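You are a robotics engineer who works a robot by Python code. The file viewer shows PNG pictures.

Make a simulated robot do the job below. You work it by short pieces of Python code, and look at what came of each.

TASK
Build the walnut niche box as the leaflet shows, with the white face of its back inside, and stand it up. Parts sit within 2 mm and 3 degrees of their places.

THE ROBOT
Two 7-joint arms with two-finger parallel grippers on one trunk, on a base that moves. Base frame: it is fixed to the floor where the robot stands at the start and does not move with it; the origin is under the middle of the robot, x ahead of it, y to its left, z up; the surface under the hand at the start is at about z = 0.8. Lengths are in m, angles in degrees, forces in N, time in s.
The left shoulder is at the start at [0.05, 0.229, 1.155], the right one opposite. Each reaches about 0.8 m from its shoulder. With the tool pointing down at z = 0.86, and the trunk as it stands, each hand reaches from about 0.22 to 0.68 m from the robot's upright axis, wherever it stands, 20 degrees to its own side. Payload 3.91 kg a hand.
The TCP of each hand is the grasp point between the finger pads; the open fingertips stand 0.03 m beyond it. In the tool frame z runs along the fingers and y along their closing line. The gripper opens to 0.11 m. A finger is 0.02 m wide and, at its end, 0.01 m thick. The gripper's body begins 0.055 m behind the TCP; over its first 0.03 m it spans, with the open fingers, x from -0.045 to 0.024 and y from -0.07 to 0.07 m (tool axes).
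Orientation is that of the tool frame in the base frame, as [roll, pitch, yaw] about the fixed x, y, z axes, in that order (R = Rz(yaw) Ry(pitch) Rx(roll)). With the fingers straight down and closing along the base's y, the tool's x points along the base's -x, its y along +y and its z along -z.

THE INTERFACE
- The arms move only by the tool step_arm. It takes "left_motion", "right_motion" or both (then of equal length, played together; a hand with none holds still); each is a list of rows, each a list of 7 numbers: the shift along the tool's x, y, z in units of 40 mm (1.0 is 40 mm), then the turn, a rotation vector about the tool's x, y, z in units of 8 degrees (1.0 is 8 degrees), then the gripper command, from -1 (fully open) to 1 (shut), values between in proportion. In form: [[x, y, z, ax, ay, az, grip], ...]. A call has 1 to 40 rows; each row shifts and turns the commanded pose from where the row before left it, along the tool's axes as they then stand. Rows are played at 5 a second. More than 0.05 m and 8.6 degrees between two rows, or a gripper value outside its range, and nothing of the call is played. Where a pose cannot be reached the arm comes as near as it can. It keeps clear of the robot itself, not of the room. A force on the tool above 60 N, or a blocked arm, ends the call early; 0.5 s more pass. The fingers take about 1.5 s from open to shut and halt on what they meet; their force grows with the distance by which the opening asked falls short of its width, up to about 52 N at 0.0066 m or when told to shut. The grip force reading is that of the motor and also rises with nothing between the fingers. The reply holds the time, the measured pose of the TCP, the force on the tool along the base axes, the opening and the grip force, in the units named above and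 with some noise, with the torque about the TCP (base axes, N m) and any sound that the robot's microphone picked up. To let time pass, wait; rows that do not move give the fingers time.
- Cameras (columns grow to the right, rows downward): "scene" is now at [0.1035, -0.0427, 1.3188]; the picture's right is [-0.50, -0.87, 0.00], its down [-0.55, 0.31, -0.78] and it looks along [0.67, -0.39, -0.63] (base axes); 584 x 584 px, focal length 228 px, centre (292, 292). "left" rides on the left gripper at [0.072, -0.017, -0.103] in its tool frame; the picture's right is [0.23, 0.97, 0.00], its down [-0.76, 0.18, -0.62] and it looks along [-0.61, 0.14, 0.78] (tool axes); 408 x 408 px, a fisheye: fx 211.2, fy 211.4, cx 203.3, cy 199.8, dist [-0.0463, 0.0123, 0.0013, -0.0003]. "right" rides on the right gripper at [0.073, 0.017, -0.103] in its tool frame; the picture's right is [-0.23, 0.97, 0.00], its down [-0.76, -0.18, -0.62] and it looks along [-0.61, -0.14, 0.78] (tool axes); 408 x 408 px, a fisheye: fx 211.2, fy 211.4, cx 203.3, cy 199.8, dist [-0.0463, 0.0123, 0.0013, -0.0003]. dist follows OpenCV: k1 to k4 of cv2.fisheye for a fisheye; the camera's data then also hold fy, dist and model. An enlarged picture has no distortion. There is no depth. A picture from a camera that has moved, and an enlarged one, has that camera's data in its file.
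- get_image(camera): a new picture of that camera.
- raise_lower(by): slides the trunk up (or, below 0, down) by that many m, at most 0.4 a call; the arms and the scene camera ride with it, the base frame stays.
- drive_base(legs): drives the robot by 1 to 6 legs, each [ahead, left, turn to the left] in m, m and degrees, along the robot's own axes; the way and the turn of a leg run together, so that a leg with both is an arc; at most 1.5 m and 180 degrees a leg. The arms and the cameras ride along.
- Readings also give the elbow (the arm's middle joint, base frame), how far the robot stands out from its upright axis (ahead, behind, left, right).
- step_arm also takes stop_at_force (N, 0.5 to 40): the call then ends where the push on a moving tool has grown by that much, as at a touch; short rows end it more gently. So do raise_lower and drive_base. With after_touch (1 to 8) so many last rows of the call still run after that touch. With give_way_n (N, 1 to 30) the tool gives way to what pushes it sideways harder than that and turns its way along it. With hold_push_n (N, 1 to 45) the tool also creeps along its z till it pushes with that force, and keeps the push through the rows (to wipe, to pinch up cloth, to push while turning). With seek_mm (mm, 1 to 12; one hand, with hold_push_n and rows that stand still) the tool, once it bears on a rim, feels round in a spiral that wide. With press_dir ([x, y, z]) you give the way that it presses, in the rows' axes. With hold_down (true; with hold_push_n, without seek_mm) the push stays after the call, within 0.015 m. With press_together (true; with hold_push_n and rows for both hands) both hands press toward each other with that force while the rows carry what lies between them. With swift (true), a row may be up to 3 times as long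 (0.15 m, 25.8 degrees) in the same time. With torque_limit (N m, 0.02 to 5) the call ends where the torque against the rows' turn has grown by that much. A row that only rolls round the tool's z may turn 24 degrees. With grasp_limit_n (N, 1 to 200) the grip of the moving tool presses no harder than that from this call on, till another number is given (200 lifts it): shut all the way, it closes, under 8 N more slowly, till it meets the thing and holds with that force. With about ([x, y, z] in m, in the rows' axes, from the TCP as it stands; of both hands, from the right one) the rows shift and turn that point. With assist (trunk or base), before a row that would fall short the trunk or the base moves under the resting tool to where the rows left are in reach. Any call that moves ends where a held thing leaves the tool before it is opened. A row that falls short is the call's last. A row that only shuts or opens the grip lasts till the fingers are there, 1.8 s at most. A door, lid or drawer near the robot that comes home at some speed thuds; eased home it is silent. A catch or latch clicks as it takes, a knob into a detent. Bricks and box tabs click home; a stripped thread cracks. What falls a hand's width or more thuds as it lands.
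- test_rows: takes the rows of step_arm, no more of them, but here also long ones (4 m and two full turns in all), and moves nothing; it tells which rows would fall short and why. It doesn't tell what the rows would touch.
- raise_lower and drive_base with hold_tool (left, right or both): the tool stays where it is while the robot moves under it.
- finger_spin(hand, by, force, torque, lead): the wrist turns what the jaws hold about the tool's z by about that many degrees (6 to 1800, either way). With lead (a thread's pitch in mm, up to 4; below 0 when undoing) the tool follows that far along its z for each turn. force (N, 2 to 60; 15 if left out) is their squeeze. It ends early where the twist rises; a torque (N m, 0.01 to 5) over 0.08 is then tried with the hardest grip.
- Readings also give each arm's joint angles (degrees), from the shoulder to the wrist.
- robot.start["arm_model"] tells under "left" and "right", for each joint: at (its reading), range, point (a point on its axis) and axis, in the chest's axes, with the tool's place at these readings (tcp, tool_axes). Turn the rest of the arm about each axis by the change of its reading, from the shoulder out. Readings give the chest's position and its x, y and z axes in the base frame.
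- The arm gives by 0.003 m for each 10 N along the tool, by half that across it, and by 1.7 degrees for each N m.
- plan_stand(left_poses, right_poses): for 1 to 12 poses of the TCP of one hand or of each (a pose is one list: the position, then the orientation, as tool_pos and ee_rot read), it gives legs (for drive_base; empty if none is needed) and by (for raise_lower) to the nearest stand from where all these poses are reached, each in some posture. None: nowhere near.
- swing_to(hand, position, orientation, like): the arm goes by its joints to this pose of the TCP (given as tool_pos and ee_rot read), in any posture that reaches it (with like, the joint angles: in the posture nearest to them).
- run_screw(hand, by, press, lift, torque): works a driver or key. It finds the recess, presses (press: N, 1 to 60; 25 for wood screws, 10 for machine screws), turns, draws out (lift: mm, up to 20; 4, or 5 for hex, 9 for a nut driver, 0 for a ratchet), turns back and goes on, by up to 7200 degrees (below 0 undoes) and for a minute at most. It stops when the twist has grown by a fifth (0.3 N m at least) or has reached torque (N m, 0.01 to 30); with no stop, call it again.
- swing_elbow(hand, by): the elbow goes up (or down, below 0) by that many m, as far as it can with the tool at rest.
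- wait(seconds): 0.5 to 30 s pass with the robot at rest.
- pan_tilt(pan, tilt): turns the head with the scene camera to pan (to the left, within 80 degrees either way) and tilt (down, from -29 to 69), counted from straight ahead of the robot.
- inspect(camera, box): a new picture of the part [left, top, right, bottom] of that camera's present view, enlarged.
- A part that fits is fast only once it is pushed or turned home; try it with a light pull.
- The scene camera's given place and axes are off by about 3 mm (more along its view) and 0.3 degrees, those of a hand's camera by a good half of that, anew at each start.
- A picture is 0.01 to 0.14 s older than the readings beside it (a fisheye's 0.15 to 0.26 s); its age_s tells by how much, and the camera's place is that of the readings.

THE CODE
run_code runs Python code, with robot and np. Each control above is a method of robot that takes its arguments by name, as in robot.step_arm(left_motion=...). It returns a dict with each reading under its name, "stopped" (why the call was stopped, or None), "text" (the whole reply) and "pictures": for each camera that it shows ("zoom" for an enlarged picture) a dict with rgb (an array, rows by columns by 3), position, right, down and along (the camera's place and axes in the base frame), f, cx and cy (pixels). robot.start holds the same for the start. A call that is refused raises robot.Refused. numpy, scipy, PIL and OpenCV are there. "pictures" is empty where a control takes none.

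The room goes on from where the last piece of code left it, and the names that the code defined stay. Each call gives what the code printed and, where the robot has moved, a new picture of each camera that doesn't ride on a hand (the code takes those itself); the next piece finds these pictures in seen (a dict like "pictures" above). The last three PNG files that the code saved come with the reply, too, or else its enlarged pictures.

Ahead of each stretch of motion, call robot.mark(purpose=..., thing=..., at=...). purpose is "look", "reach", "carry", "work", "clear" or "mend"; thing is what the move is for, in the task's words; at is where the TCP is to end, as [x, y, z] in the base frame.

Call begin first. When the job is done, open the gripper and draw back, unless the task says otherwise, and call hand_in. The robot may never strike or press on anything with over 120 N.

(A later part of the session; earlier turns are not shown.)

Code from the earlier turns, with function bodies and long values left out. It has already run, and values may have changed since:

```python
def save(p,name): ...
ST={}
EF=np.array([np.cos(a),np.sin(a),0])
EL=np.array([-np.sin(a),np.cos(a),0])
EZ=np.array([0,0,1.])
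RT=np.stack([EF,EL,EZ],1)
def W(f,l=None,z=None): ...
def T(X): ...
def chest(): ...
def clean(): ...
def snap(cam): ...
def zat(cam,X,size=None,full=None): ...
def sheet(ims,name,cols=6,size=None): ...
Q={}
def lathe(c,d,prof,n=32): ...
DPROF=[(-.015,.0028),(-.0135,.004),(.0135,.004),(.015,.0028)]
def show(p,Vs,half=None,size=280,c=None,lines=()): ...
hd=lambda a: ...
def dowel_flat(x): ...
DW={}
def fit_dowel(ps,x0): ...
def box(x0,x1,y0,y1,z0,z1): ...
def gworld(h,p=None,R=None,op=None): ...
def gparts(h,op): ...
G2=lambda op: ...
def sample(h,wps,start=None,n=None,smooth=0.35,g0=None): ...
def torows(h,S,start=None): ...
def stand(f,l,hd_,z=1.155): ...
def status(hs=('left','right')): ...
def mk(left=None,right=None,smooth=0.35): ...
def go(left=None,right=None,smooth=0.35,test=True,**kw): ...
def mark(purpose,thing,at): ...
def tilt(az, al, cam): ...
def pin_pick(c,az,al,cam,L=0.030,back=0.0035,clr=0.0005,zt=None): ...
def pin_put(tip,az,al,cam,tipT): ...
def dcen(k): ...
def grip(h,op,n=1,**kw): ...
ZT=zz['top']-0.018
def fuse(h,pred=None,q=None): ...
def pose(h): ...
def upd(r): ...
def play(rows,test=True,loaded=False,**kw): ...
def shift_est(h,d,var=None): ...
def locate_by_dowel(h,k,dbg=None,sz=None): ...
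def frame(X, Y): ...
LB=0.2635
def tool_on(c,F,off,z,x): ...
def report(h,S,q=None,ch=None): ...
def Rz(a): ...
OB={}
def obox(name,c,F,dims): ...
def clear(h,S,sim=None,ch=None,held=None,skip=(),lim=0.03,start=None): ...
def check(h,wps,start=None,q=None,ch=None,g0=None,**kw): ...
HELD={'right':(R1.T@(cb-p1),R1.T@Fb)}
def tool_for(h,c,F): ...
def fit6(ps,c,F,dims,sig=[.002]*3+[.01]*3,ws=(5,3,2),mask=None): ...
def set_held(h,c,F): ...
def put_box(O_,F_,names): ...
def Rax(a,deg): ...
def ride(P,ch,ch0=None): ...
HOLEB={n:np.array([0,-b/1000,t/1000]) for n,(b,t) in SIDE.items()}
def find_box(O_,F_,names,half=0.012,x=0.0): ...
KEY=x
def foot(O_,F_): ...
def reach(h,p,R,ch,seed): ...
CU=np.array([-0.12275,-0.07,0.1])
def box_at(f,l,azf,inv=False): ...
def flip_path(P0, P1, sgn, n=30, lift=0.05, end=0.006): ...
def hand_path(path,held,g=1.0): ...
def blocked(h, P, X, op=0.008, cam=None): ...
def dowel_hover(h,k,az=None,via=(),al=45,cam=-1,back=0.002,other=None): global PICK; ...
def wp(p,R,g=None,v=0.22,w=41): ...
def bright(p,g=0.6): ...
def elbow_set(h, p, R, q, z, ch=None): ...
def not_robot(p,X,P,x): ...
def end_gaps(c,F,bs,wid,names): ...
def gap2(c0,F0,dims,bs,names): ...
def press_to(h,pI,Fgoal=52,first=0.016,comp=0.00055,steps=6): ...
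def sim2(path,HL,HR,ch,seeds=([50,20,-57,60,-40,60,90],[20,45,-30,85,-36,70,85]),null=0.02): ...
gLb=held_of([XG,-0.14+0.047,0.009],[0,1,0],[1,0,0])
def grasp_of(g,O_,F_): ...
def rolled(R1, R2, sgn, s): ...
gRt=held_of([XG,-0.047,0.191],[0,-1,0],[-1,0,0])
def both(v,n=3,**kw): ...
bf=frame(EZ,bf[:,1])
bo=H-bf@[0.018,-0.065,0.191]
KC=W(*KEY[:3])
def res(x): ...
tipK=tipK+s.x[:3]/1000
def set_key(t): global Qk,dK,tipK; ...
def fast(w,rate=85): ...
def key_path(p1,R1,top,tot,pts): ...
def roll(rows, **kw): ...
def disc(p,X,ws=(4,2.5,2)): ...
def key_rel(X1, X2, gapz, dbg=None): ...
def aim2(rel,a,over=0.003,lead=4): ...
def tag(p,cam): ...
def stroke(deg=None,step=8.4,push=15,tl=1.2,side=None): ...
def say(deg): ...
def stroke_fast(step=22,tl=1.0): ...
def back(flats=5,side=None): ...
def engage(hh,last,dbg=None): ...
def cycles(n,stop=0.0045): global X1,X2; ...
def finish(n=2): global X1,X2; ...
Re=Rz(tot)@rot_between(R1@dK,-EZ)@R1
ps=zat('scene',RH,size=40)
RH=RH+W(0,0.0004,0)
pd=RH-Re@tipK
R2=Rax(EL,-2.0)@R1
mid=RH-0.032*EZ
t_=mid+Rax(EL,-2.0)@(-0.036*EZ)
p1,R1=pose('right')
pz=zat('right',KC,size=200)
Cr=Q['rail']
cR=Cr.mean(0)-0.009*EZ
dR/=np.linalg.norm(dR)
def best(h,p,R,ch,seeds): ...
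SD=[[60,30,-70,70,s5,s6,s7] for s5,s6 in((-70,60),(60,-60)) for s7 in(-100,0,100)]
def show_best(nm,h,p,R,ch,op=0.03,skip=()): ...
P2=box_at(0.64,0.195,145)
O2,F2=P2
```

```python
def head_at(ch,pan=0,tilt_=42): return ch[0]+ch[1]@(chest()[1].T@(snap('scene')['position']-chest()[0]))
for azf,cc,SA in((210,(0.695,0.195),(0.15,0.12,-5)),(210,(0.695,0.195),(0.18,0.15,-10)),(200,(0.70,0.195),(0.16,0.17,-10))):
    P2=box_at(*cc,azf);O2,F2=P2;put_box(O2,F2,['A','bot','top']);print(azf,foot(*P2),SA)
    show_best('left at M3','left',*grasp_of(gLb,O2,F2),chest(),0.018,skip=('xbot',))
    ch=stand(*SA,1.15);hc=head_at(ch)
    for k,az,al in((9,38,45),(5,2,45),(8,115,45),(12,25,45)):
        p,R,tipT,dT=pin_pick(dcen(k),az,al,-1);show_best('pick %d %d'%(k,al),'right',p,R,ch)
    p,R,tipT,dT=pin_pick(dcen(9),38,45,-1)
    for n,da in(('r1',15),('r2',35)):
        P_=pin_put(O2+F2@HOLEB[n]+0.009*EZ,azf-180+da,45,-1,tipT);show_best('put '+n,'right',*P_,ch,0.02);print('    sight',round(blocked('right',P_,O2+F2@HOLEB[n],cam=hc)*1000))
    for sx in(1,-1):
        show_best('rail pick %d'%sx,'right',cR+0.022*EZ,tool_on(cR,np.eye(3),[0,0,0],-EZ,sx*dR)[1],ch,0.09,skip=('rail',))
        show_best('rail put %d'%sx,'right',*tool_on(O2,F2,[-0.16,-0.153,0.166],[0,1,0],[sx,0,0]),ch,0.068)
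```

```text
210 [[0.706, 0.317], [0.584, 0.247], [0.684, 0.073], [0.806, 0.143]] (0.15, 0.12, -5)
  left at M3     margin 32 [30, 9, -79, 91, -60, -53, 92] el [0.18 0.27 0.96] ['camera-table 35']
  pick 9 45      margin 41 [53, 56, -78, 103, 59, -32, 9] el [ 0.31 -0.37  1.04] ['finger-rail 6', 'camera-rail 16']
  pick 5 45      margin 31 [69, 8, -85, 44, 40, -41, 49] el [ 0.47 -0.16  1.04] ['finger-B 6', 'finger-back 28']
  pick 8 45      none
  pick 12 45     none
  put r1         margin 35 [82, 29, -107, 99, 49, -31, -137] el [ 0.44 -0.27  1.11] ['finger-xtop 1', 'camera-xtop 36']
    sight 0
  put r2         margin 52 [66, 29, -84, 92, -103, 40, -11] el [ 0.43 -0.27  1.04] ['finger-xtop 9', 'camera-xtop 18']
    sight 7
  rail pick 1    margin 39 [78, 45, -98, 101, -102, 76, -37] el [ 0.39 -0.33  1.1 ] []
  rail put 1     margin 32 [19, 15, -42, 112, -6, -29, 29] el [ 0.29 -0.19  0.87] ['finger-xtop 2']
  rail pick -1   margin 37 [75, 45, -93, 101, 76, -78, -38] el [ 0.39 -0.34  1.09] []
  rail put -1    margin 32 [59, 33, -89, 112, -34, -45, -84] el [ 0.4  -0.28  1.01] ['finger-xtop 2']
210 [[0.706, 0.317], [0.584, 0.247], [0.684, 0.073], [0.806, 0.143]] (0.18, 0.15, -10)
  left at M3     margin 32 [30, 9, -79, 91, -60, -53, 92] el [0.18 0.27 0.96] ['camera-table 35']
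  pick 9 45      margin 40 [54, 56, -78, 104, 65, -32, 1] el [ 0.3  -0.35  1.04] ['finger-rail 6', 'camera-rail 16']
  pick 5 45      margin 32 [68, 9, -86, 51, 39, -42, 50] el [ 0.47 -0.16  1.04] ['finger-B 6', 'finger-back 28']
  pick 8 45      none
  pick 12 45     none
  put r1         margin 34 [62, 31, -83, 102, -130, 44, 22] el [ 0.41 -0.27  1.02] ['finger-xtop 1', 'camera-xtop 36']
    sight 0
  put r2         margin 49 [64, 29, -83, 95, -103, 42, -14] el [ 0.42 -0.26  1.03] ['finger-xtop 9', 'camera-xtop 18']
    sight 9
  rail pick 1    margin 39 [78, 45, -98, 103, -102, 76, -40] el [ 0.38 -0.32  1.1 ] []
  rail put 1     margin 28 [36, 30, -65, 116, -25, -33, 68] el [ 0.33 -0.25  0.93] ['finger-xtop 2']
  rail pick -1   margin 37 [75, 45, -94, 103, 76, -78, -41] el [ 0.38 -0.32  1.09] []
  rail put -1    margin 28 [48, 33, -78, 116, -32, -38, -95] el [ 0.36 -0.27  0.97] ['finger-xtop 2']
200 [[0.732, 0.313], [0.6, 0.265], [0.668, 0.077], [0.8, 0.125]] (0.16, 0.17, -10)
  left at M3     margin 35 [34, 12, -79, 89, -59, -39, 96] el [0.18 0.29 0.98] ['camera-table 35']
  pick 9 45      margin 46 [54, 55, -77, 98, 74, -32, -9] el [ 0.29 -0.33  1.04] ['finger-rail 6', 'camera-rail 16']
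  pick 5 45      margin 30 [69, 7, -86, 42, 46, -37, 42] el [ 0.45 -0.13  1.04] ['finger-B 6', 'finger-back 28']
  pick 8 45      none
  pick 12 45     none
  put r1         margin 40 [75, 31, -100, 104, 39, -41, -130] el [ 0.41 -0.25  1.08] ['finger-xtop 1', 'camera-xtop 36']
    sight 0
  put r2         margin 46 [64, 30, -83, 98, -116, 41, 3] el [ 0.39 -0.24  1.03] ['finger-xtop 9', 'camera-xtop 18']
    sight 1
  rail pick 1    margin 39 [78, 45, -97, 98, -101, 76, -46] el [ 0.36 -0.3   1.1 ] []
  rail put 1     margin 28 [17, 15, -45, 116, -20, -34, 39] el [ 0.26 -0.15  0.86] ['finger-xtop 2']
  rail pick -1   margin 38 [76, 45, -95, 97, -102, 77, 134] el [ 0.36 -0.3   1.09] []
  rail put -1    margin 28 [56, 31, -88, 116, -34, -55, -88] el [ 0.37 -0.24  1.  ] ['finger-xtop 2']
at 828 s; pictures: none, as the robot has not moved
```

```python
ps=zat('scene',bo+bf@[0.018,-0.07,0.1],size=110)
c_,F_=fit6([ps],bo+bf@[0.009,-0.07,0.1],bf,[.018,.14,.2],sig=[.003,.003,.0002,.001,.001,.03],ws=(8,5,3,2));bf=frame(EZ,F_[:,1]);bo=c_-bf@[0.009,-0.07,0.1];bo[2]=ZT+LB;print(foot(bo,bf));clean()
put_box(bo,bf,['A','bot','top']);pgr,Rgr=grasp_of(gRt,bo,bf);p1,R1=pose('right');Y=bf[:,1]
pa=pgr+0.10*Y+0.015*EZ
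def path_back(p1,R1): return fast([wp(p1+0.06*EZ-0.005*EF,R1,v=0.1),wp(W(0.98,-0.04,1.03),rolled(R1,Rgr,-1,0.15),G2(0.07)),wp(W(0.89,0.03,1.01),rolled(R1,Rgr,-1,0.45),G2(0.045)),wp(W(0.83,0.12,0.98),rolled(R1,Rgr,-1,0.75)),wp(pa,Rgr),wp(pgr,Rgr,v=0.1)],41)
wr=path_back(p1,R1)
P2a=box_at(0.665,0.195,152);path=flip_path((bo,bf),P2a,-1,n=40,lift=0.07,end=0.008);print(foot(*P2a))
for ez in(None,1.13):
    put_box(bo,bf,['A','bot','top'])
    q_=None if ez is None else elbow_set('right',p1,R1,ST['right_joint angles'],ez);print(q_)
    s=check('right',wr,q=q_,lim=0.03);print(np.round(s['q'][::4]).astype(int).tolist());put_box(bo,bf,[])
    S=hand_path(path,gRt);s=report('right',S,s['q'][-1]);clear('right',S,s,lim=0.05);print(np.round(s['q'][::8]).astype(int).tolist())
set_held('left',bo,bf);S=hand_path(path,HELD['left']);s=report('left',S);clear('left',S,s)
P2=box_at(0.695,0.195,210);w=[wp(*tool_for('left',*box_at(0.665+0.03*t,0.195,152+58*t))) for t in(0.25,0.5,0.75,1)]
s=check('left',w,start=S[-1][:2],q=s['q'][-1]);print(np.round(s['q'][::2]).astype(int).tolist());print([foot(*box_at(0.665+0.03*t,0.195,152+58*t)) for t in(0.33,0.66)])
```

```text
fit shift [-2.8  1.3  0.4] rot [-0.07 -0.02 -0.74] e 0.01
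[[0.615, 0.079], [0.512, 0.174], [0.648, 0.32], [0.751, 0.225]]
[[0.774, 0.25], [0.65, 0.316], [0.556, 0.14], [0.68, 0.074]]
None
right n 40 err 0.0 margin 3 elbow z min 1.03 q end [31, 40, -41, 67, 145, -71, -105]
right clear: finger-drivers 6@5, body-xtop 8@39, finger-key 11@2, finger-xtop 13@36, finger-sill 17@0, body-drivers 20@0
[[81, 58, -108, 25, 111, -76, 110], [93, 69, -106, 47, 103, -83, 113], [95, 80, -100, 68, 108, -87, 94], [89, 83, -97, 75, 119, -81, 65], [83, 81, -95, 76, 132, -80, 33], [73, 79, -91, 77, 144, -72, -2], [62, 73, -83, 73, 155, -73, -38], [48, 66, -70, 70, 161, -73, -72], [36, 54, -52, 63, 159, -79, -103], [32, 44, -44, 65, 151, -75, -107]]
right n 40 err 0.0 margin 11 elbow z min 1.02 q end [8, 56, -32, 91, 147, -79, 72]
right clear: camera-table 48@0, body-table 48@21
[[30, 40, -39, 69, 144, -70, -102], [30, 41, -36, 72, 142, -72, -73], [23, 42, -38, 73, 143, -75, -34], [14, 52, -37, 87, 148, -73, 13], [10, 62, -34, 99, 153, -73, 58]]
[ 59.3793  42.7859  21.6322  23.4617  -0.6585 -92.6277  97.7179]
right n 40 err 0.5 margin 0 elbow z min 0.98 q end [22, 25, -12, 67, 118, -83, -94]
right clear: finger-drivers 6@5, body-xtop 8@39, finger-key 11@2, finger-xtop 13@36, finger-sill 17@0, body-drivers 20@0
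[[59, 43, 22, 25, 0, -94, 98], [53, 41, 25, 47, 4, -112, 91], [39, 71, -21, 68, 84, -104, 96], [28, 74, -17, 75, 100, -95, 70], [25, 70, -16, 76, 109, -95, 41], [19, 65, -12, 77, 115, -89, 12], [21, 55, -10, 73, 118, -90, -20], [20, 46, -8, 70, 120, -90, -52], [22, 35, -5, 63, 122, -93, -86], [22, 29, -9, 65, 120, -88, -94]]
right n 40 err 0.0 margin 17 elbow z min 0.98 q end [5, 52, -25, 91, 143, -81, 75]
right clear: camera-table 48@0, body-table 48@21
[[22, 26, -12, 69, 119, -82, -92], [23, 30, -16, 72, 123, -81, -64], [18, 34, -22, 73, 130, -81, -28], [8, 45, -25, 87, 138, -78, 19], [4, 57, -24, 99, 146, -76, 63]]
left n 40 err 0.0 margin 31 elbow z min 0.95 q end [50, 8, -75, 58, -18, 36, 65]
left clear: all > 30
left n 9 err 0.0 margin 4 elbow z min 0.92 q end [-8, -19, -30, 92, -57, -5, 35]
left clear: all > 30
[[48, 9, -74, 61, -18, 32, 65], [38, 13, -67, 75, -19, 13, 58], [22, 9, -54, 86, -25, -3, 48], [4, -5, -40, 91, -42, -10, 39], [-8, -19, -30, 92, -57, -5, 35]]
[[[0.759, 0.283], [0.621, 0.305], [0.59, 0.107], [0.729, 0.085]], [[0.736, 0.306], [0.598, 0.281], [0.634, 0.084], [0.772, 0.109]]]
at 828 s; pictures: 1981_zoom.png
```

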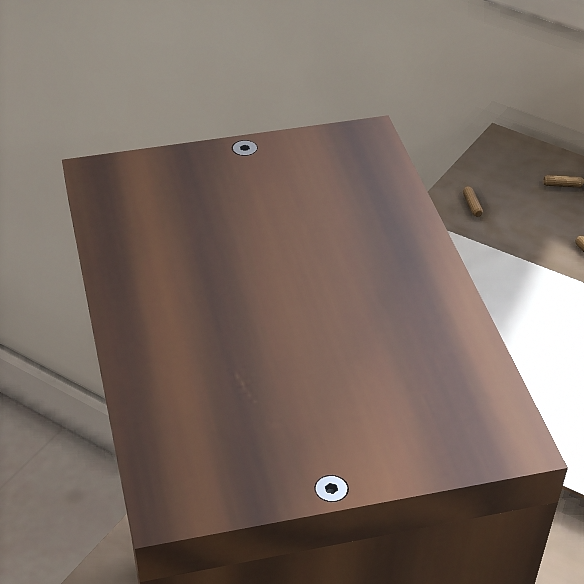

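```python
put_box(bo,bf,['A','bot','top'])
wr=[wp(p1+0.05*EZ-0.003*EF,R1,v=0.1),wp(W(0.985,-0.075,1.0),rolled(R1,Rgr,-1,0.10),G2(0.07)),wp(W(0.90,0.01,1.0),rolled(R1,Rgr,-1,0.42),G2(0.045)),wp(W(0.84,0.11,0.98),rolled(R1,Rgr,-1,0.75)),wp(pa,Rgr),wp(pgr,Rgr,v=0.1)]
fast(wr,75);wr[0]['w']=41
S=sample('right',wr);s=report('right',S);o=clear('right',S,s,lim=0.03);print(np.round(s['q'][::3]).astype(int).tolist())
assert o.get(('finger','drivers'),(1,))[0]>0.02
mark('reach','side with top and bottom',pgr)
go(right=wr,swift=True);status()
put_box(bo,bf,[]);set_held('right',bo,bf);rows={}
for h in('left','right'):
    S=hand_path(path,HELD[h]);s=report(h,S);clear(h,S,s,lim=0.05);rows[h]=torows(h,S)
print(robot.test_rows(left_motion=rows['left'],right_motion=rows['right'])['text'])
```

```text
right n 27 err 0.5 margin 0 elbow z min 1.03 q end [32, 41, -44, 67, 148, -70, -106]
right clear: body-xtop 8@26, finger-key 8@2, finger-xtop 13@24, finger-sill 17@0, body-drivers 20@0, finger-drivers 24@4
[[81, 58, -108, 25, 111, -76, 110], [91, 70, -107, 47, 103, -81, 114], [93, 85, -103, 74, 109, -80, 90], [88, 84, -101, 75, 126, -78, 48], [79, 81, -98, 77, 143, -72, 4], [66, 72, -90, 70, 159, -74, -45], [45, 62, -66, 67, 164, -75, -88], [36, 50, -51, 62, 159, -78, -111], [33, 44, -47, 66, 152, -72, -108]]
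left T [554.5 146.4 938.5] z [ 0.74  -0.673 -0.   ] x [-0.007 -0.007  1.   ] F [-2.3 -0.6 -3.9] M [-0.06 -0.39  0.01] w 0.0177 gf 52.1 q [19, 19, -55, 95, -64, 44, -89] el [0.12 0.26 0.95]
right T [709.8 248.9 939. ] z [-0.734  0.679  0.002] x [-0.003 -0.001 -1.   ] F [ 1.3 -0.2 -0.9] M [-0.03 -0.    0.01] w 0.0452 gf 0.0 q [28, 37, -35, 66, 140, -73, -102] el [ 0.71 -0.14  1.02]
left n 40 err 0.0 margin 31 elbow z min 0.96 q end [50, 8, -75, 58, -18, 36, 65]
left clear: camera-table 45@39
right n 40 err 0.0 margin 12 elbow z min 1.01 q end [8, 55, -31, 91, 146, -79, 73]
right clear: camera-table 46@0
every row is in reach
at 834 s; pictures: scene
```

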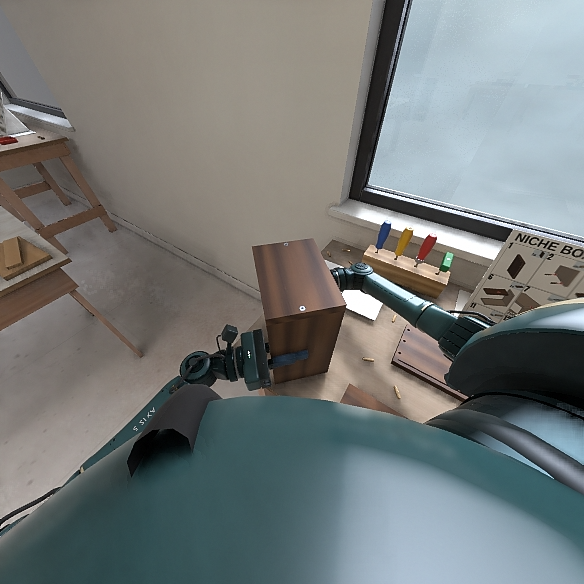

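```python
grip('right',None,grasp_limit_n=200);status()
assert all(0.016<ST[h+'_grip_width']<0.019 and np.linalg.norm(ST[h+'_force'])<10 for h in('left','right'))
mark('carry','side with top and bottom',hand_path(path,HELD['left'])[-1][0])
play(rows);print([np.round(T(ST[h+'_force']),1) for h in('left','right')])
both(-0.0105*EZ);print([np.round(T(ST[h+'_force']),1) for h in('left','right')])
fz=sum(T(ST[h+'_force'])[2] for h in('left','right'))
if fz<-4: both(EZ*max(-0.003,fz*0.00018),n=2);print([np.round(T(ST[h+'_force']),1) for h in('left','right')])
mark('clear','side with top and bottom',pose('right')[0]-0.1*pose('right')[1][:,2])
grip('right',0.045);fuse('right');fuse('left');status()
BO,BF=find_box(*P2a,['b1','b2','t1','t2'],half=0.012,x=-LB);put_box(BO,BF,['A','bot','top']);set_held('left',BO,BF);clean()
```

```text
left T [554.5 146.4 938.5] z [ 0.74  -0.673 -0.   ] x [-0.007 -0.007  1.   ] F [-2.3 -1.1 -2.9] M [ 0.1  -0.4  -0.07] w 0.0177 gf 51.8 q [19, 19, -55, 95, -64, 44, -89] el [0.11 0.26 0.96]
right T [709.8 248.9 939. ] z [-0.734  0.679  0.002] x [-0.003 -0.001 -1.   ] F [1.3 0.5 0.5] M [0.02 0.11 0.04] w 0.0177 gf 51.9 q [28, 37, -35, 66, 140, -73, -103] el [ 0.71 -0.14  1.02]
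[array([ 1. ,  2.1, -8.6]), array([-0.3, -2.5, -1.8])]
[array([ 3.8,  1.6, -3.6]), array([-1.8, -0.7,  1.4])]
left T [689.3 285.3 941.6] z [ 0.876 -0.482 -0.006] x [-0.007  0.001 -1.   ] F [ 3.5  0.7 -0.5] M [ 0.5  -0.    0.13] w 0.0177 gf 52.2 q [48, 7, -73, 56, -21, 38, 66] el [0.24 0.33 1.03]
right T [645.9 104.4 942.3] z [-0.88   0.476 -0.003] x [-0.002  0.002  1.   ] F [ 0.4 -0.1 -0.5] M [-0.02  0.    0.01] w 0.0446 gf 0.0 q [9, 56, -34, 90, 148, -78, 70] el [ 0.72 -0.25  1.05]
box seen ['b1', 'b2', 't1', 't2'] err 0.29 O [776.2 248.9 818. ] turn -0.95
at 846 s; pictures: scene, 1998_zoom.png, 1999_zoom.png, 2000_zoom.png
```

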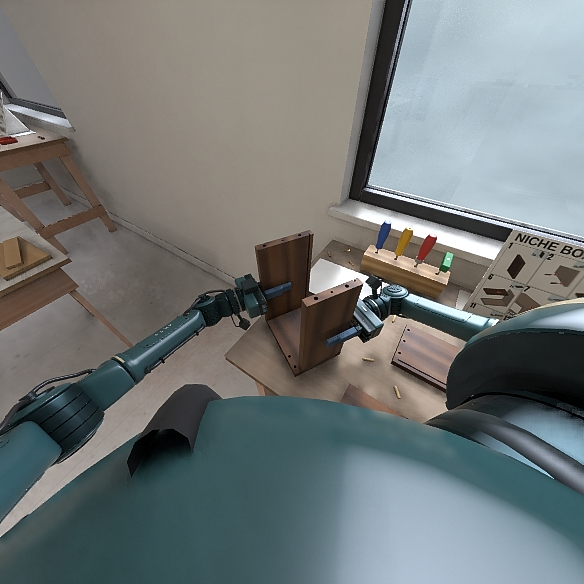

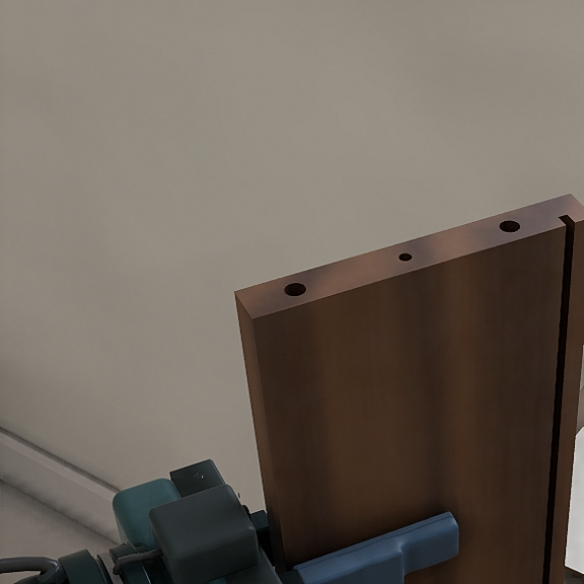

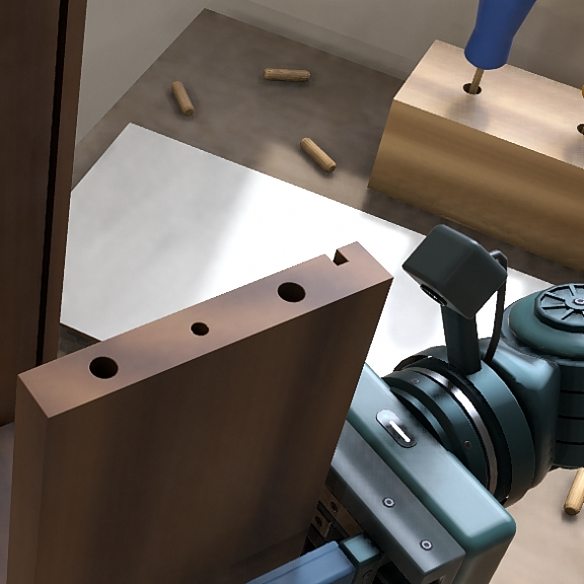

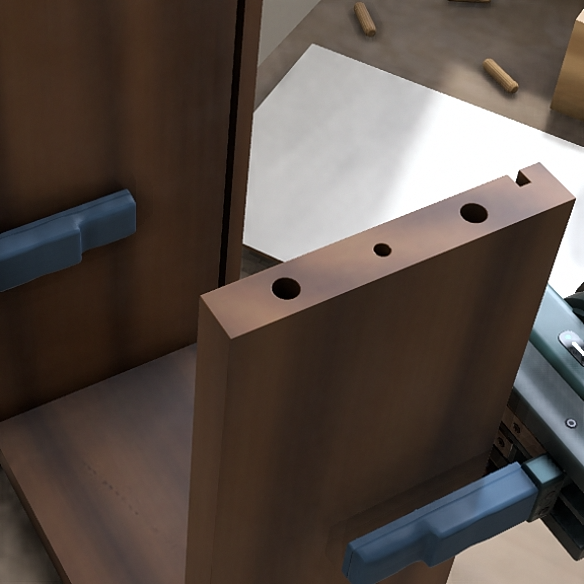

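```python
dbg=[]
for k in(5,8,4,2,3,1):
    pz=zat('scene',dcen(k),size=40);x,e=fit_dowel([pz],DW[k]);print(k,np.round(x,4),round(e,2));dbg.append(show(pz,[dowel_flat(x)],half=120,size=230))
    if e<0.3 and np.hypot(*(x-DW[k])[:2])<0.005: DW[k]=x
clean();sheet(dbg,'a.png')
P2=box_at(0.695,0.195,210);put_box(*P2,['A','bot','top']);p1,R1=pose('right');w0=wp(p1-0.10*R1[:,2],R1,v=0.15)
for k,az in((12,25.4),(5,2),(8,114.5),(9,38)):
    p,R,tipT,dT=pin_pick(dcen(k),az,45,-1,back=0.002,clr=0.0003);print(k,end=' ')
    s=check('right',[w0,wp(p+0.07*EZ,R),wp(p,R)],lim=0.04,skip=('table','apron','xtop','xA'));print('   ',s['q'][:,1].max(),np.round(T(s['elbow'][-1]),2))
c0=T(BO+BF@CU);az0=np.degrees(np.arctan2(*T(-BF[:,1])[[1,0]]));print(c0,az0)
dz=pose('left')[0][2]-tool_for('left',BO,BF)[0][2]
wl=[wp(*tool_for('left',*box_at(c0[0]+(0.695-c0[0])*t,c0[1]+(0.195-c0[1])*t,az0+(210-az0)*t)),w=25) for t in(0.25,0.5,0.75,1)]
s=check('left',wl,skip=('xbot','xA','xtop'));print(robot.test_rows(left_motion=torows('left',sample('left',wl)))['text'])
```

```text
5 [ 0.881  -0.0134  2.2304] 0.36
8 [  0.7062   0.0029 -65.3992] 0.24
4 [ 0.9904 -0.0231 67.6844] 0.13
2 [ 1.0509  0.3042 44.6575] 0.25
3 [ 1.0484  0.2058 60.9805] 0.17
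1 [  1.1127   0.2577 -60.4363] 0.19
12 right n 24 err 0.0 margin 6 elbow z min 1.05 q end [57, 107, -141, 101, 110, 39, -6]
right clear: finger-B 10@23, body-B 35@23
    123.1987239168505 [ 0.69 -0.38  1.26]
5 right n 24 err 0.0 margin 15 elbow z min 1.05 q end [6, 68, -48, 112, 3, -75, 112]
right clear: finger-B 3@23, finger-back 21@23, body-B 32@23
    84.33751142205408 [ 0.73 -0.28  1.1 ]
8 right n 27 err 0.0 margin 15 elbow z min 1.05 q end [-41, 49, 15, 108, 96, -54, -79]
right clear: camera-B 15@26, finger-B 26@26, body-B 32@26
    81.41711405654036 [ 0.61 -0.38  1.07]
9 right n 25 err 84.1 margin 0 elbow z min 1.05 q end [-13, 78, -78, 134, 133, 75, -55]
right clear: finger-rail 3@24, camera-rail 16@24, body-rail 32@24
    146.1430874245991 [ 0.72 -0.33  1.15]
[0.6665 0.1953 0.9407] 151.04510105430643
left n 14 err 0.0 margin 3 elbow z min 0.93 q end [-9, -20, -30, 92, -64, -4, 42]
left clear: all > 30
every row is in reach
at 846 s; pictures: scene, a.png
```

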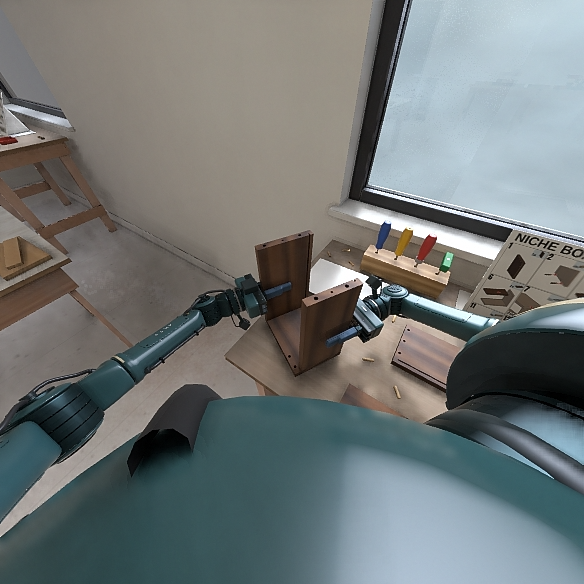

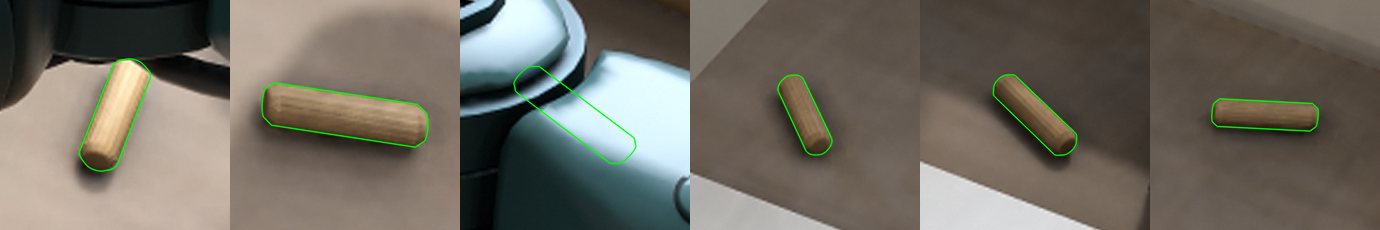

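```python
DW[4]=np.array([0.9915,-0.0239,69.06])
u_=W(1.098-0.949,0,1.065-0.8);u_/=np.linalg.norm(u_);Fl=frame(u_,EL);n_=Fl[:,2];n_=n_*np.sign(n_@EF)
obox('leaflet',W(0.947,-0.3775,0.8)+0.15*u_+0.06*n_,Fl,[0.34,0.43,0.12])
kc=T(p1)*0;obox('key',W(1.076,-0.071,0.9245),RT,[0.079,0.027,0.025])
put_box(BO,BF,['A','bot','top'])
for az in(69,58,52,46):
    p,R,tipT,dT=pin_pick(dcen(4),DW[4][2],45,-1,back=0.002,clr=0.0003);c_=p+R@[0.01,0,0.03];Dz=Rz(az-DW[4][2]);R=Dz@R;p=c_+Dz@(p-c_)
    w=[w0,wp(W(0.86,-0.03,0.97),rolled(R1,R,-1,0.6),G2(0.03)),wp(p+0.05*EZ-0.02*hd(az),R),wp(p+0.012*EZ,R),wp(p,R)];print(az,end=' ')
    s=check('right',w,lim=0.04,skip=('table','apron','xtop','xA'));print('   ',s['q'][:,1].max(),np.round(T(s['elbow'][-1]),2))
```

```text
69 right n 26 err 0.0 margin 15 elbow z min 1.04 q end [-13, 52, 14, 71, 93, -46, -59]
right clear: body-leaflet -7@24, body-key -0@24, body-rack 6@25, ring-leaflet 22@25, finger-rack 25@25, camera-leaflet 29@25, camera-B 31@25, wrist-leaflet 32@25
    75.54483322401576 [ 0.68 -0.3   1.04]
58 right n 26 err 0.0 margin 15 elbow z min 1.05 q end [-19, 53, 13, 78, 83, -35, -38]
right clear: body-leaflet 1@25, body-key 10@24, body-rack 19@25, camera-B 22@25, finger-rack 24@25, body-B 38@25, ring-leaflet 38@25
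    77.52598243437441 [ 0.67 -0.32  1.05]
52 right n 26 err 0.0 margin 15 elbow z min 1.05 q end [-21, 55, 10, 82, 74, -30, -22]
right clear: body-leaflet 7@25, body-key 17@24, camera-B 19@25, finger-rack 25@25, body-rack 25@25, body-B 37@25
    78.34901039902454 [ 0.67 -0.33  1.06]
46 right n 26 err 0.0 margin 15 elbow z min 1.05 q end [-22, 56, 8, 85, 60, -27, -2]
right clear: body-leaflet 15@25, camera-B 17@25, body-key 24@24, finger-rack 25@25, body-rack 31@25, body-B 39@25
    80.13767538004655 [ 0.67 -0.33  1.07]
at 846 s; pictures: none, as the robot has not moved
```

```python
ims=[]
for h in('left','right'):
    p,R=pose(h);ps=zat('scene',p-0.085*R[:,2],size=96);G=gworld(h);ims.append(show(bright(ps,0.7),[G[4],G[5],G[6]],half=292,size=700,c=(292,292)))
pl=zat('left',pose('right')[0]-0.08*pose('right')[1][:,2],size=160)
clean();sheet(ims,'a.png')
```

```text
at 846 s; pictures: a.png
```

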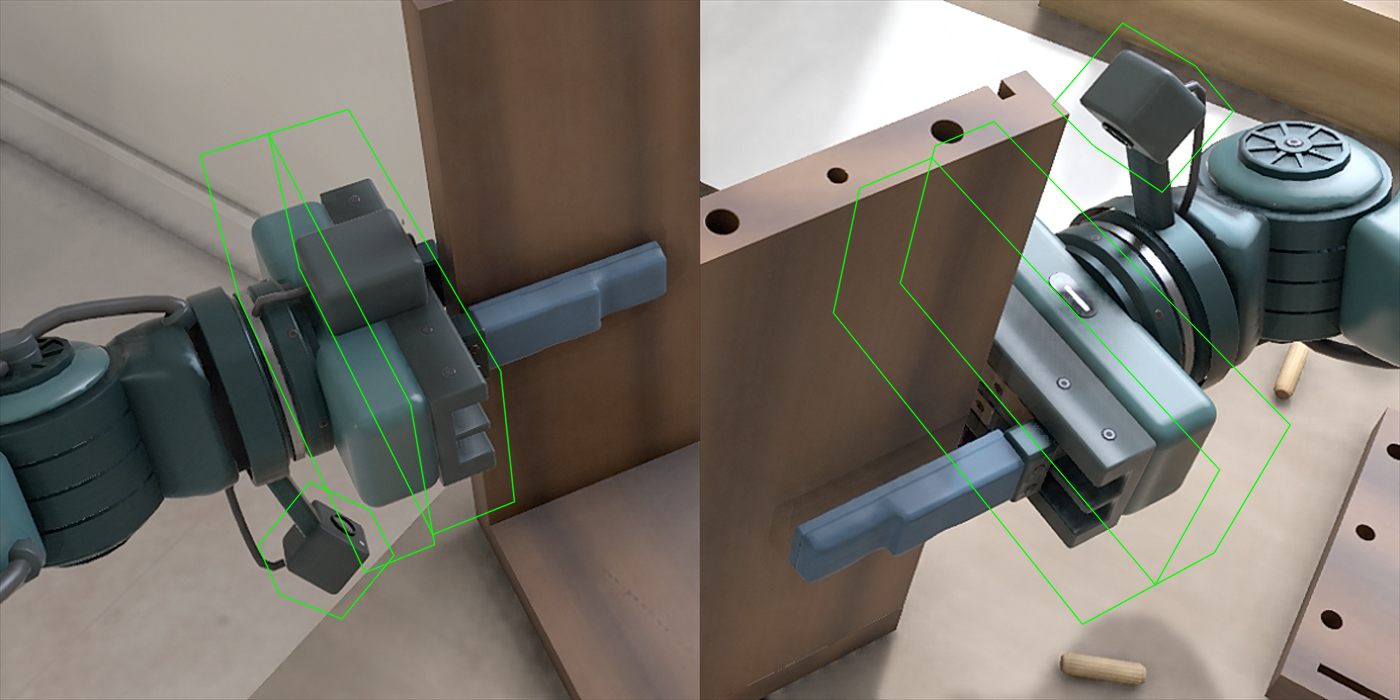

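```python
gparts_box=gparts
def gparts(h,op):
    G=gparts_box(h,op);w=max(0.061,op/2+0.017)
    return G[:4]+[box(-.025,.025,-w,w,-.108,-.055),box(-.046,-.02,-.026,.026,-.1,-.055)]+G[6:]
ims=[]
for h in('left','right'):
    p,R=pose(h);ps=zat('scene',p-0.085*R[:,2],size=96);G=gworld(h);ims.append(show(bright(ps,0.7),[G[4],G[5]],half=292,size=500,c=(292,292)))
clean();sheet(ims,'a.png')
def pick_pose(k,az,al=45,cam=-1,back=0.002,daz=0):
    p,R,tipT,dT=pin_pick(dcen(k),az,al,cam,back=back,clr=0.0003);c_=p+R@[-cam*0.01,0,0.03];Dz=Rz(daz);return c_+Dz@(p-c_),Dz@R,tipT,dT
for daz in(0,-6,-11):
    p,R,tipT,dT=pick_pose(4,DW[4][2],daz=daz)
    w=[w0,wp(W(0.86,-0.03,0.97),rolled(R1,R,-1,0.6),G2(0.03)),wp(p+0.035*EZ-0.035*EF,R),wp(p+0.012*EZ,R),wp(p,R)];print(daz,end=' ')
    s=check('right',w,lim=0.035,skip=('table','apron','xtop','xA'))
```

```text
0 right n 26 err 0.0 margin 15 elbow z min 1.04 q end [-13, 52, 14, 71, 94, -46, -59]
right clear: body-leaflet 4@25, body-rack 13@25, body-key 21@24, ring-leaflet 21@25, finger-rack 25@25, camera-leaflet 29@25, camera-B 31@25, wrist-leaflet 32@25
-6 right n 26 err 0.0 margin 15 elbow z min 1.05 q end [-17, 52, 14, 75, 89, -39, -48]
right clear: body-leaflet 4@25, body-rack 20@25, camera-B 24@25, finger-rack 24@25, body-key 27@24, ring-leaflet 30@25
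-11 right n 26 err 0.0 margin 15 elbow z min 1.05 q end [-19, 54, 12, 78, 84, -34, -38]
right clear: body-leaflet 10@25, camera-B 22@25, finger-rack 24@25, body-rack 25@25, body-key 32@24
at 846 s; pictures: a.png
```

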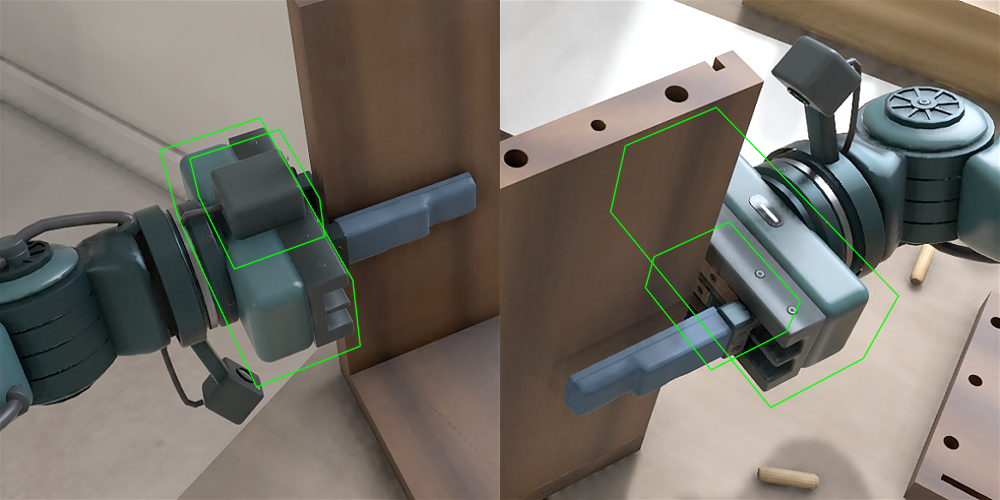

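```python
import io,contextlib
def quiet(f,*a,**k):
    with contextlib.redirect_stdout(io.StringIO()): return f(*a,**k)
for al in(45,40,36):
    for daz in(-6,-10,-14):
        p,R,tipT,dT=pick_pose(4,DW[4][2],al=al,daz=daz);o=quiet(clear,'right',[(p+dz*EZ,R,G2(0.03)) for dz in(0,0.012)],lim=0.04,skip=('table','apron'))
        print(al,daz,['%s-%s %.0f'%(k[0],k[1],v[0]*1000) for k,v in sorted(o.items(),key=lambda kv:kv[1][0])[:4]])
ps=zat('scene',W(0.99,-0.165,0.89),size=130);b=OB['leaflet']
L_=[np.array([W(0.947,-0.1625,0.8),W(0.947,-0.1625,0.8)+0.3*u_])]
clean();sheet([show(ps,[],half=292,size=600,c=(292,292),lines=L_)],'a.png')
```

```text
45 -6 ['body-leaflet 4', 'body-rack 20', 'body-key 22', 'camera-B 24']
45 -10 ['body-leaflet 9', 'camera-B 22', 'body-rack 24', 'finger-rack 24']
45 -14 ['body-leaflet 14', 'camera-B 20', 'finger-rack 25', 'body-rack 28']
40 -6 ['body-leaflet 11', 'body-key 15', 'body-rack 19', 'finger-rack 24']
40 -10 ['body-leaflet 15', 'body-key 18', 'body-rack 22', 'finger-rack 24']
40 -14 ['body-leaflet 19', 'body-key 22', 'finger-rack 24', 'body-rack 26']
36 -6 ['body-key 9', 'body-leaflet 17', 'body-rack 18', 'finger-rack 24']
36 -10 ['body-key 13', 'body-leaflet 19', 'body-rack 21', 'finger-rack 23']
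36 -14 ['body-key 16', 'body-leaflet 23', 'finger-rack 23', 'body-rack 24']
at 846 s; pictures: a.png
```

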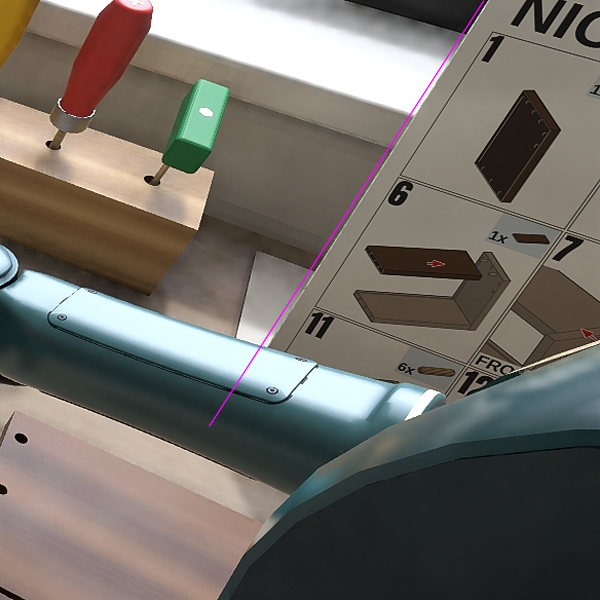

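```python
def dowel_hover(h,k,az=None,via=(),al=45,cam=-1,back=0.002,daz=0,other=None,last=None,**kw):
    global PICK
    az=DW[k][2] if az is None else az
    p,R,tipT,dT=pick_pose(k,az,al,cam,back,daz);PICK=dict(h=h,k=k,p=p,R=R,dT=dT,az=az,cam=cam,al=al,tipN=tipT,daz=daz)
    w=(via(p,R) if callable(via) else list(via))+[wp(p+(0.05*EZ if last is None else last),R,G2(0.028)),wp(p+0.012*EZ,R,v=0.1)]
    S=sample(h,w);s=report(h,S);o=clear(h,S[1:],s,lim=0.025,skip=('apron',))
    mark('reach','dowel',p);go(**{h:w},**(other or {}),**kw);upd(robot.wait(seconds=0.5))
    dbg=[];off,d=locate_by_dowel(h,k,dbg);print('hand offset',np.round(T(off)*1000,2));PICK['off']=off;return dbg
def dowel_take():
    h,k,p,R=[PICK[x] for x in 'hkpR'];assert np.linalg.norm(PICK['off'])<0.004
    shift_est(h,PICK['off'],0.0005**2)
    go(**{h:[wp(p,R,v=0.04)]},smooth=0.2);f=T(ST[h+'_force']);grip(h,None,grasp_limit_n=200)
    print('taken: F',np.round(f,1),'w',ST[h+'_grip_width'],'gf',ST[h+'_grip_force']);PICK['tipT']=PICK['tipN'].copy()
dbg=dowel_hover('right',4,al=40,daz=-10,via=lambda p,R:[w0,wp(W(0.86,-0.03,0.97),rolled(R1,R,-1,0.6),G2(0.028))],last=0.035*EZ-0.035*EF)
status(['right']);ps=zat('scene',W(1.0,-0.09,0.88),size=110);dbg.append(ps['rgb']);clean();sheet(dbg,'a.png',size=550)
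```

```text
right n 26 err 0.0 margin 15 elbow z min 1.05 q end [-19, 60, 9, 80, 83, -37, -30]
right clear: finger-xtop 12@1, finger-table 12@24, body-key 18@24, body-leaflet 18@24, finger-rack 25@24
hand offset [0.19 0.22 0.64]
right T [980.4 -44.5 840.2] z [ 0.328  0.554 -0.765] x [-0.387 -0.66  -0.644] F [ 0.6  0.9 -0.8] M [-0.    0.03 -0.01] w 0.028 gf 0.2 q [16, 84, -58, 79, 134, -12, -51] el [ 0.75 -0.3   1.19]
at 853 s; pictures: scene, a.png
```

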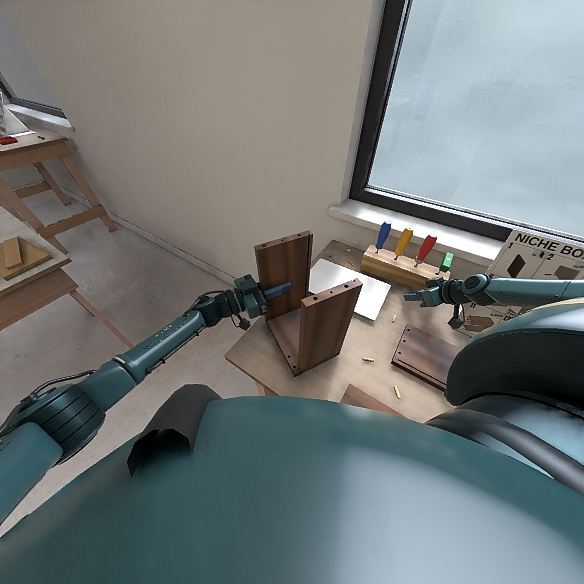

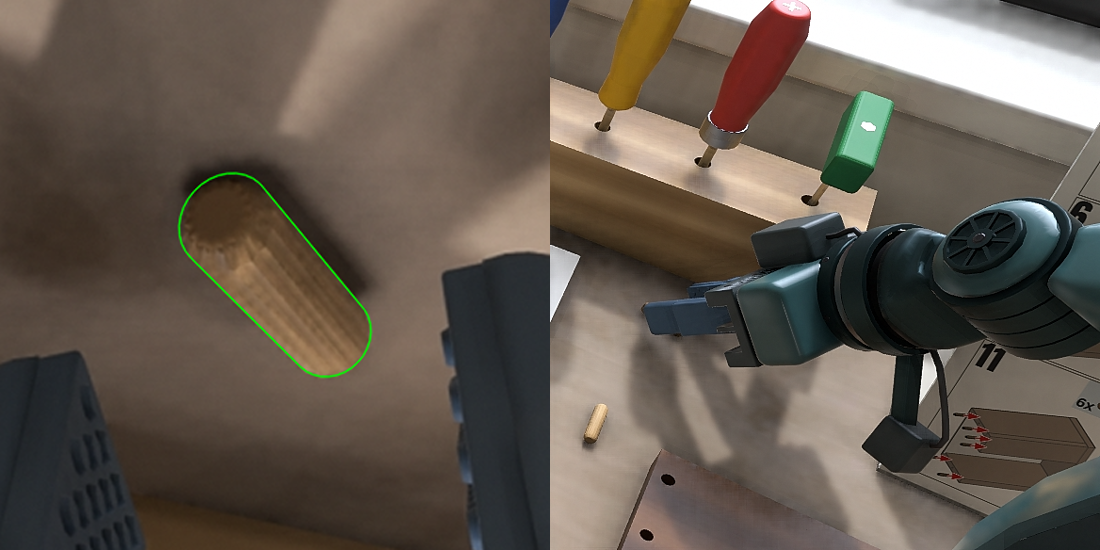

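```python
dowel_take();status(['right'])
SA=(0.16,0.13,-7);ch0=chest();chA=stand(*SA,ch0[0][2]);p1,R1=pose('right')
Rput=tilt(35,50,1);pr_,Rr_=ride((W(0.50,-0.36,0.98),rolled(ride((p1,R1),chA,ch0)[1],Rput,1,0.6)),ch0,chA);print(np.round(T(pr_),3),np.round(T(Rr_[:,2]),2))
wr=[wp(p1+0.02*EZ-0.012*EF,R1,v=0.08),wp(p1+0.06*EZ-0.06*EF,R1,v=0.15),wp(pr_,Rr_)]
put_box(*P2,['A','bot','top']);s=check('right',wr,lim=0.05,skip=('table','apron'));print(np.round(s['q'][::3]).astype(int).tolist())
S_=mk(wl,wr);print(robot.test_rows(left_motion=torows('left',S_['left']),right_motion=torows('right',S_['right']))['text'])
pz=zat('right',p1+R1@(PICK['tipT']-0.015*PICK['dT']),size=70);clean();sheet([show(pz,[lathe(p1+R1@(PICK['tipT']-0.015*PICK['dT']),R1@PICK['dT'],DPROF)],half=204,size=500,c=(204,204))],'a.png')
```

```text
taken: F [-0.2 -0.2  0.3] w 0.006 gf 51.7
right T [981.  -45.6 829.6] z [ 0.333  0.549 -0.767] x [-0.394 -0.657 -0.642] F [-0.7 -0.2 -0.5] M [-0.02 -0.03  0.03] w 0.006 gf 51.7 q [15, 82, -57, 78, 135, -11, -53] el [ 0.75 -0.3   1.18]
[0.867 0.015 0.98 ] [ 0.09  0.7  -0.71]
right n 17 err 0.3 margin 24 elbow z min 1.18 q end [24, 104, -58, 110, 140, -17, 49]
right clear: body-leaflet 18@0, body-key 24@0, body-rack 27@0, finger-rack 36@0, camera-B 39@0, ring-leaflet 45@0, body-B 50@0
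[[15, 83, -58, 79, 134, -11, -51], [4, 95, -51, 97, 98, -3, -8], [10, 100, -54, 104, 102, -7, 10], [15, 101, -55, 106, 118, -13, 19], [19, 103, -56, 108, 130, -16, 33], [23, 104, -57, 110, 140, -17, 47]]
every row is in reach
at 855 s; pictures: scene, a.png
```

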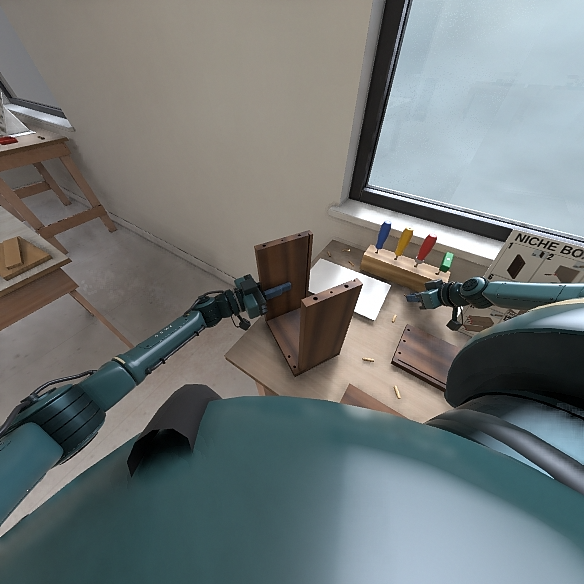

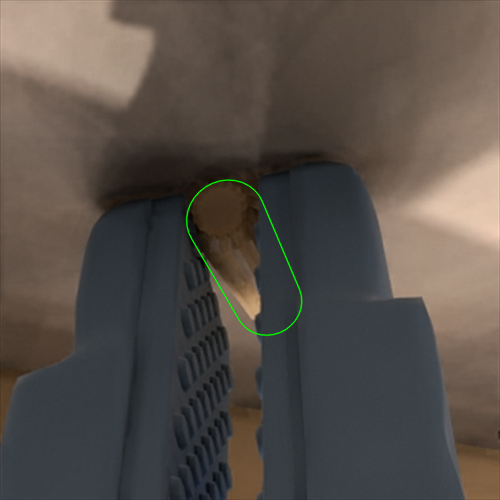

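```python
O2,F2=P2;Pput=pin_put(O2+F2@HOLEB['r1']+0.009*EZ,30,40,-1,PICK['tipT'])
for X,fr in((W(0.57,-0.35,0.90),0.4),(W(0.60,-0.33,0.90),0.4)):
    pr_,Rr_=ride((X,rolled(ride((p1,R1),chA,ch0)[1],Pput[1],1,fr)),ch0,chA);print(np.round(T(pr_),3),np.round(T(Rr_[:,2]),2))
    wr=[wp(p1+0.02*EZ-0.012*EF,R1,v=0.08),wp(p1+0.04*EZ-0.05*EF+0.02*EL,R1,v=0.15),wp(pr_,Rr_)]
    s=check('right',wr,lim=0.05,skip=('table','apron'));print(np.round(s['q'][::3]).astype(int).tolist());Pa=ride((pr_,Rr_),chA,ch0)
    s=check('right',[wp(Pput[0]-0.05*hd(30)+0.04*EZ,Pput[1]),wp(Pput[0]+0.02*EZ,Pput[1]),wp(*Pput)],start=Pa,q=s['q'][-1],ch=chA,lim=0.03,skip=('table','apron','xA'));print(np.round(s['q'][::3]).astype(int).tolist())
```

```text
[0.892 0.081 0.9  ] [ 0.2   0.65 -0.73]
right n 13 err 0.0 margin 30 elbow z min 1.18 q end [28, 82, -58, 99, 77, -19, 72]
right clear: body-leaflet 18@0, body-key 24@1, body-rack 27@0, finger-rack 36@0, camera-B 39@0, ring-leaflet 45@0, finger-back 49@7, body-B 50@0
[[15, 83, -58, 79, 134, -11, -51], [22, 90, -66, 94, 80, -7, 8], [25, 88, -63, 98, 77, -13, 33], [27, 85, -60, 99, 79, -17, 55], [28, 82, -58, 99, 77, -19, 72]]
right n 16 err 0.0 margin 1 elbow z min 0.93 q end [9, -4, -24, 94, 12, -56, 165]
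right clear: finger-xtop 6@15
[[28, 81, -58, 101, 74, -20, 78], [26, 74, -53, 109, 54, -30, 119], [23, 59, -47, 115, 42, -43, 148], [17, 38, -39, 115, 31, -56, 168], [7, 7, -27, 110, 16, -64, 171], [9, -4, -24, 94, 12, -56, 165]]
[0.889 0.117 0.9  ] [ 0.2   0.65 -0.73]
right n 13 err 0.0 margin 30 elbow z min 1.16 q end [30, 76, -55, 98, 70, -25, 78]
right clear: body-leaflet 18@0, body-key 24@1, body-rack 27@0, finger-rack 36@0, camera-xtop 37@12, camera-B 39@0, ring-leaflet 45@0, body-xtop 46@12, finger-back 46@6, body-B 50@0
[[15, 83, -58, 79, 134, -11, -51], [22, 90, -66, 94, 80, -7, 9], [26, 86, -62, 98, 73, -15, 37], [28, 80, -58, 98, 72, -22, 60], [30, 76, -55, 98, 70, -25, 78]]
right n 16 err 0.0 margin 1 elbow z min 0.93 q end [9, -4, -24, 94, 12, -56, 165]
right clear: finger-xtop 6@15
[[29, 75, -55, 99, 68, -26, 82], [27, 68, -50, 107, 53, -35, 117], [23, 55, -45, 112, 42, -46, 146], [17, 36, -38, 114, 30, -57, 166], [7, 7, -27, 110, 15, -64, 170], [9, -4, -24, 94, 12, -56, 165]]
at 855 s; pictures: none, as the robot has not moved
```

```python
for X,fr in((W(0.58,-0.34,0.90),0.2),(W(0.58,-0.34,0.90),0.4)):
    pr_,Rr_=ride((X,rolled(ride((p1,R1),chA,ch0)[1],Pput[1],-1,fr)),ch0,chA);print(np.round(T(pr_),3),np.round(T(Rr_[:,2]),2))
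    wr=[wp(p1+0.02*EZ-0.012*EF,R1,v=0.08),wp(p1+0.04*EZ-0.05*EF+0.02*EL,R1,v=0.15),wp(pr_,Rr_)]
    s=check('right',wr,lim=0.05,skip=('table','apron'));print(np.round(s['q'][::3]).astype(int).tolist());Pa=ride((pr_,Rr_),chA,ch0)
    s=check('right',[wp((Pa[0]+Pput[0]-0.05*hd(30)+0.04*EZ)/2,rolled(Pa[1],Pput[1],-1,0.5)),wp(Pput[0]-0.05*hd(30)+0.04*EZ,Pput[1]),wp(Pput[0]+0.02*EZ,Pput[1]),wp(*Pput)],start=Pa,q=s['q'][-1],ch=chA,lim=0.03,skip=('table','apron','xA'));print(np.round(s['q'][::3]).astype(int).tolist())
```

```text
[0.888 0.095 0.9  ] [ 0.27  0.6  -0.75]
right n 10 err 0.0 margin 30 elbow z min 1.18 q end [33, 80, -61, 102, 56, -25, -10]
right clear: body-leaflet 18@0, body-key 24@0, body-rack 27@0, finger-rack 36@0, camera-B 39@0, ring-leaflet 45@0, finger-back 48@5, body-B 50@0
[[15, 83, -58, 79, 134, -11, -51], [23, 90, -66, 95, 75, -7, 10], [27, 85, -62, 101, 57, -17, 6], [33, 80, -61, 102, 56, -25, -10]]
right n 24 err 0.0 margin 28 elbow z min 1.08 q end [59, 26, -97, 94, 13, -40, -114]
right clear: finger-xtop 6@23
[[32, 79, -61, 103, 54, -25, -11], [33, 76, -63, 109, 41, -28, -19], [36, 71, -66, 113, 33, -32, -34], [41, 65, -72, 115, 29, -37, -53], [45, 58, -77, 116, 22, -41, -69], [50, 51, -83, 116, 16, -44, -84], [56, 42, -91, 114, 13, -46, -101], [61, 31, -97, 104, 14, -45, -114]]
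[0.888 0.095 0.9  ] [ 0.2   0.65 -0.73]
right n 15 err 0.0 margin 30 elbow z min 1.18 q end [35, 80, -65, 99, 73, -20, -67]
right clear: body-leaflet 18@0, body-key 24@0, body-rack 27@0, finger-rack 36@0, camera-B 39@0, ring-leaflet 45@0, finger-back 47@7, body-B 50@0
[[15, 83, -58, 79, 134, -11, -51], [22, 90, -66, 95, 76, -7, 8], [24, 88, -64, 98, 62, -9, 1], [28, 86, -64, 99, 67, -13, -28], [33, 82, -65, 100, 72, -18, -57]]
right n 19 err 0.0 margin 28 elbow z min 1.06 q end [53, 26, -89, 94, 14, -42, -123]
right clear: finger-xtop 6@18
[[35, 80, -65, 100, 70, -20, -66], [34, 76, -65, 108, 47, -24, -65], [37, 68, -67, 113, 35, -32, -76], [41, 59, -72, 116, 26, -39, -90], [46, 48, -79, 115, 18, -45, -105], [53, 36, -87, 110, 15, -48, -120], [53, 26, -89, 94, 14, -42, -123]]
at 855 s; pictures: none, as the robot has not moved
```

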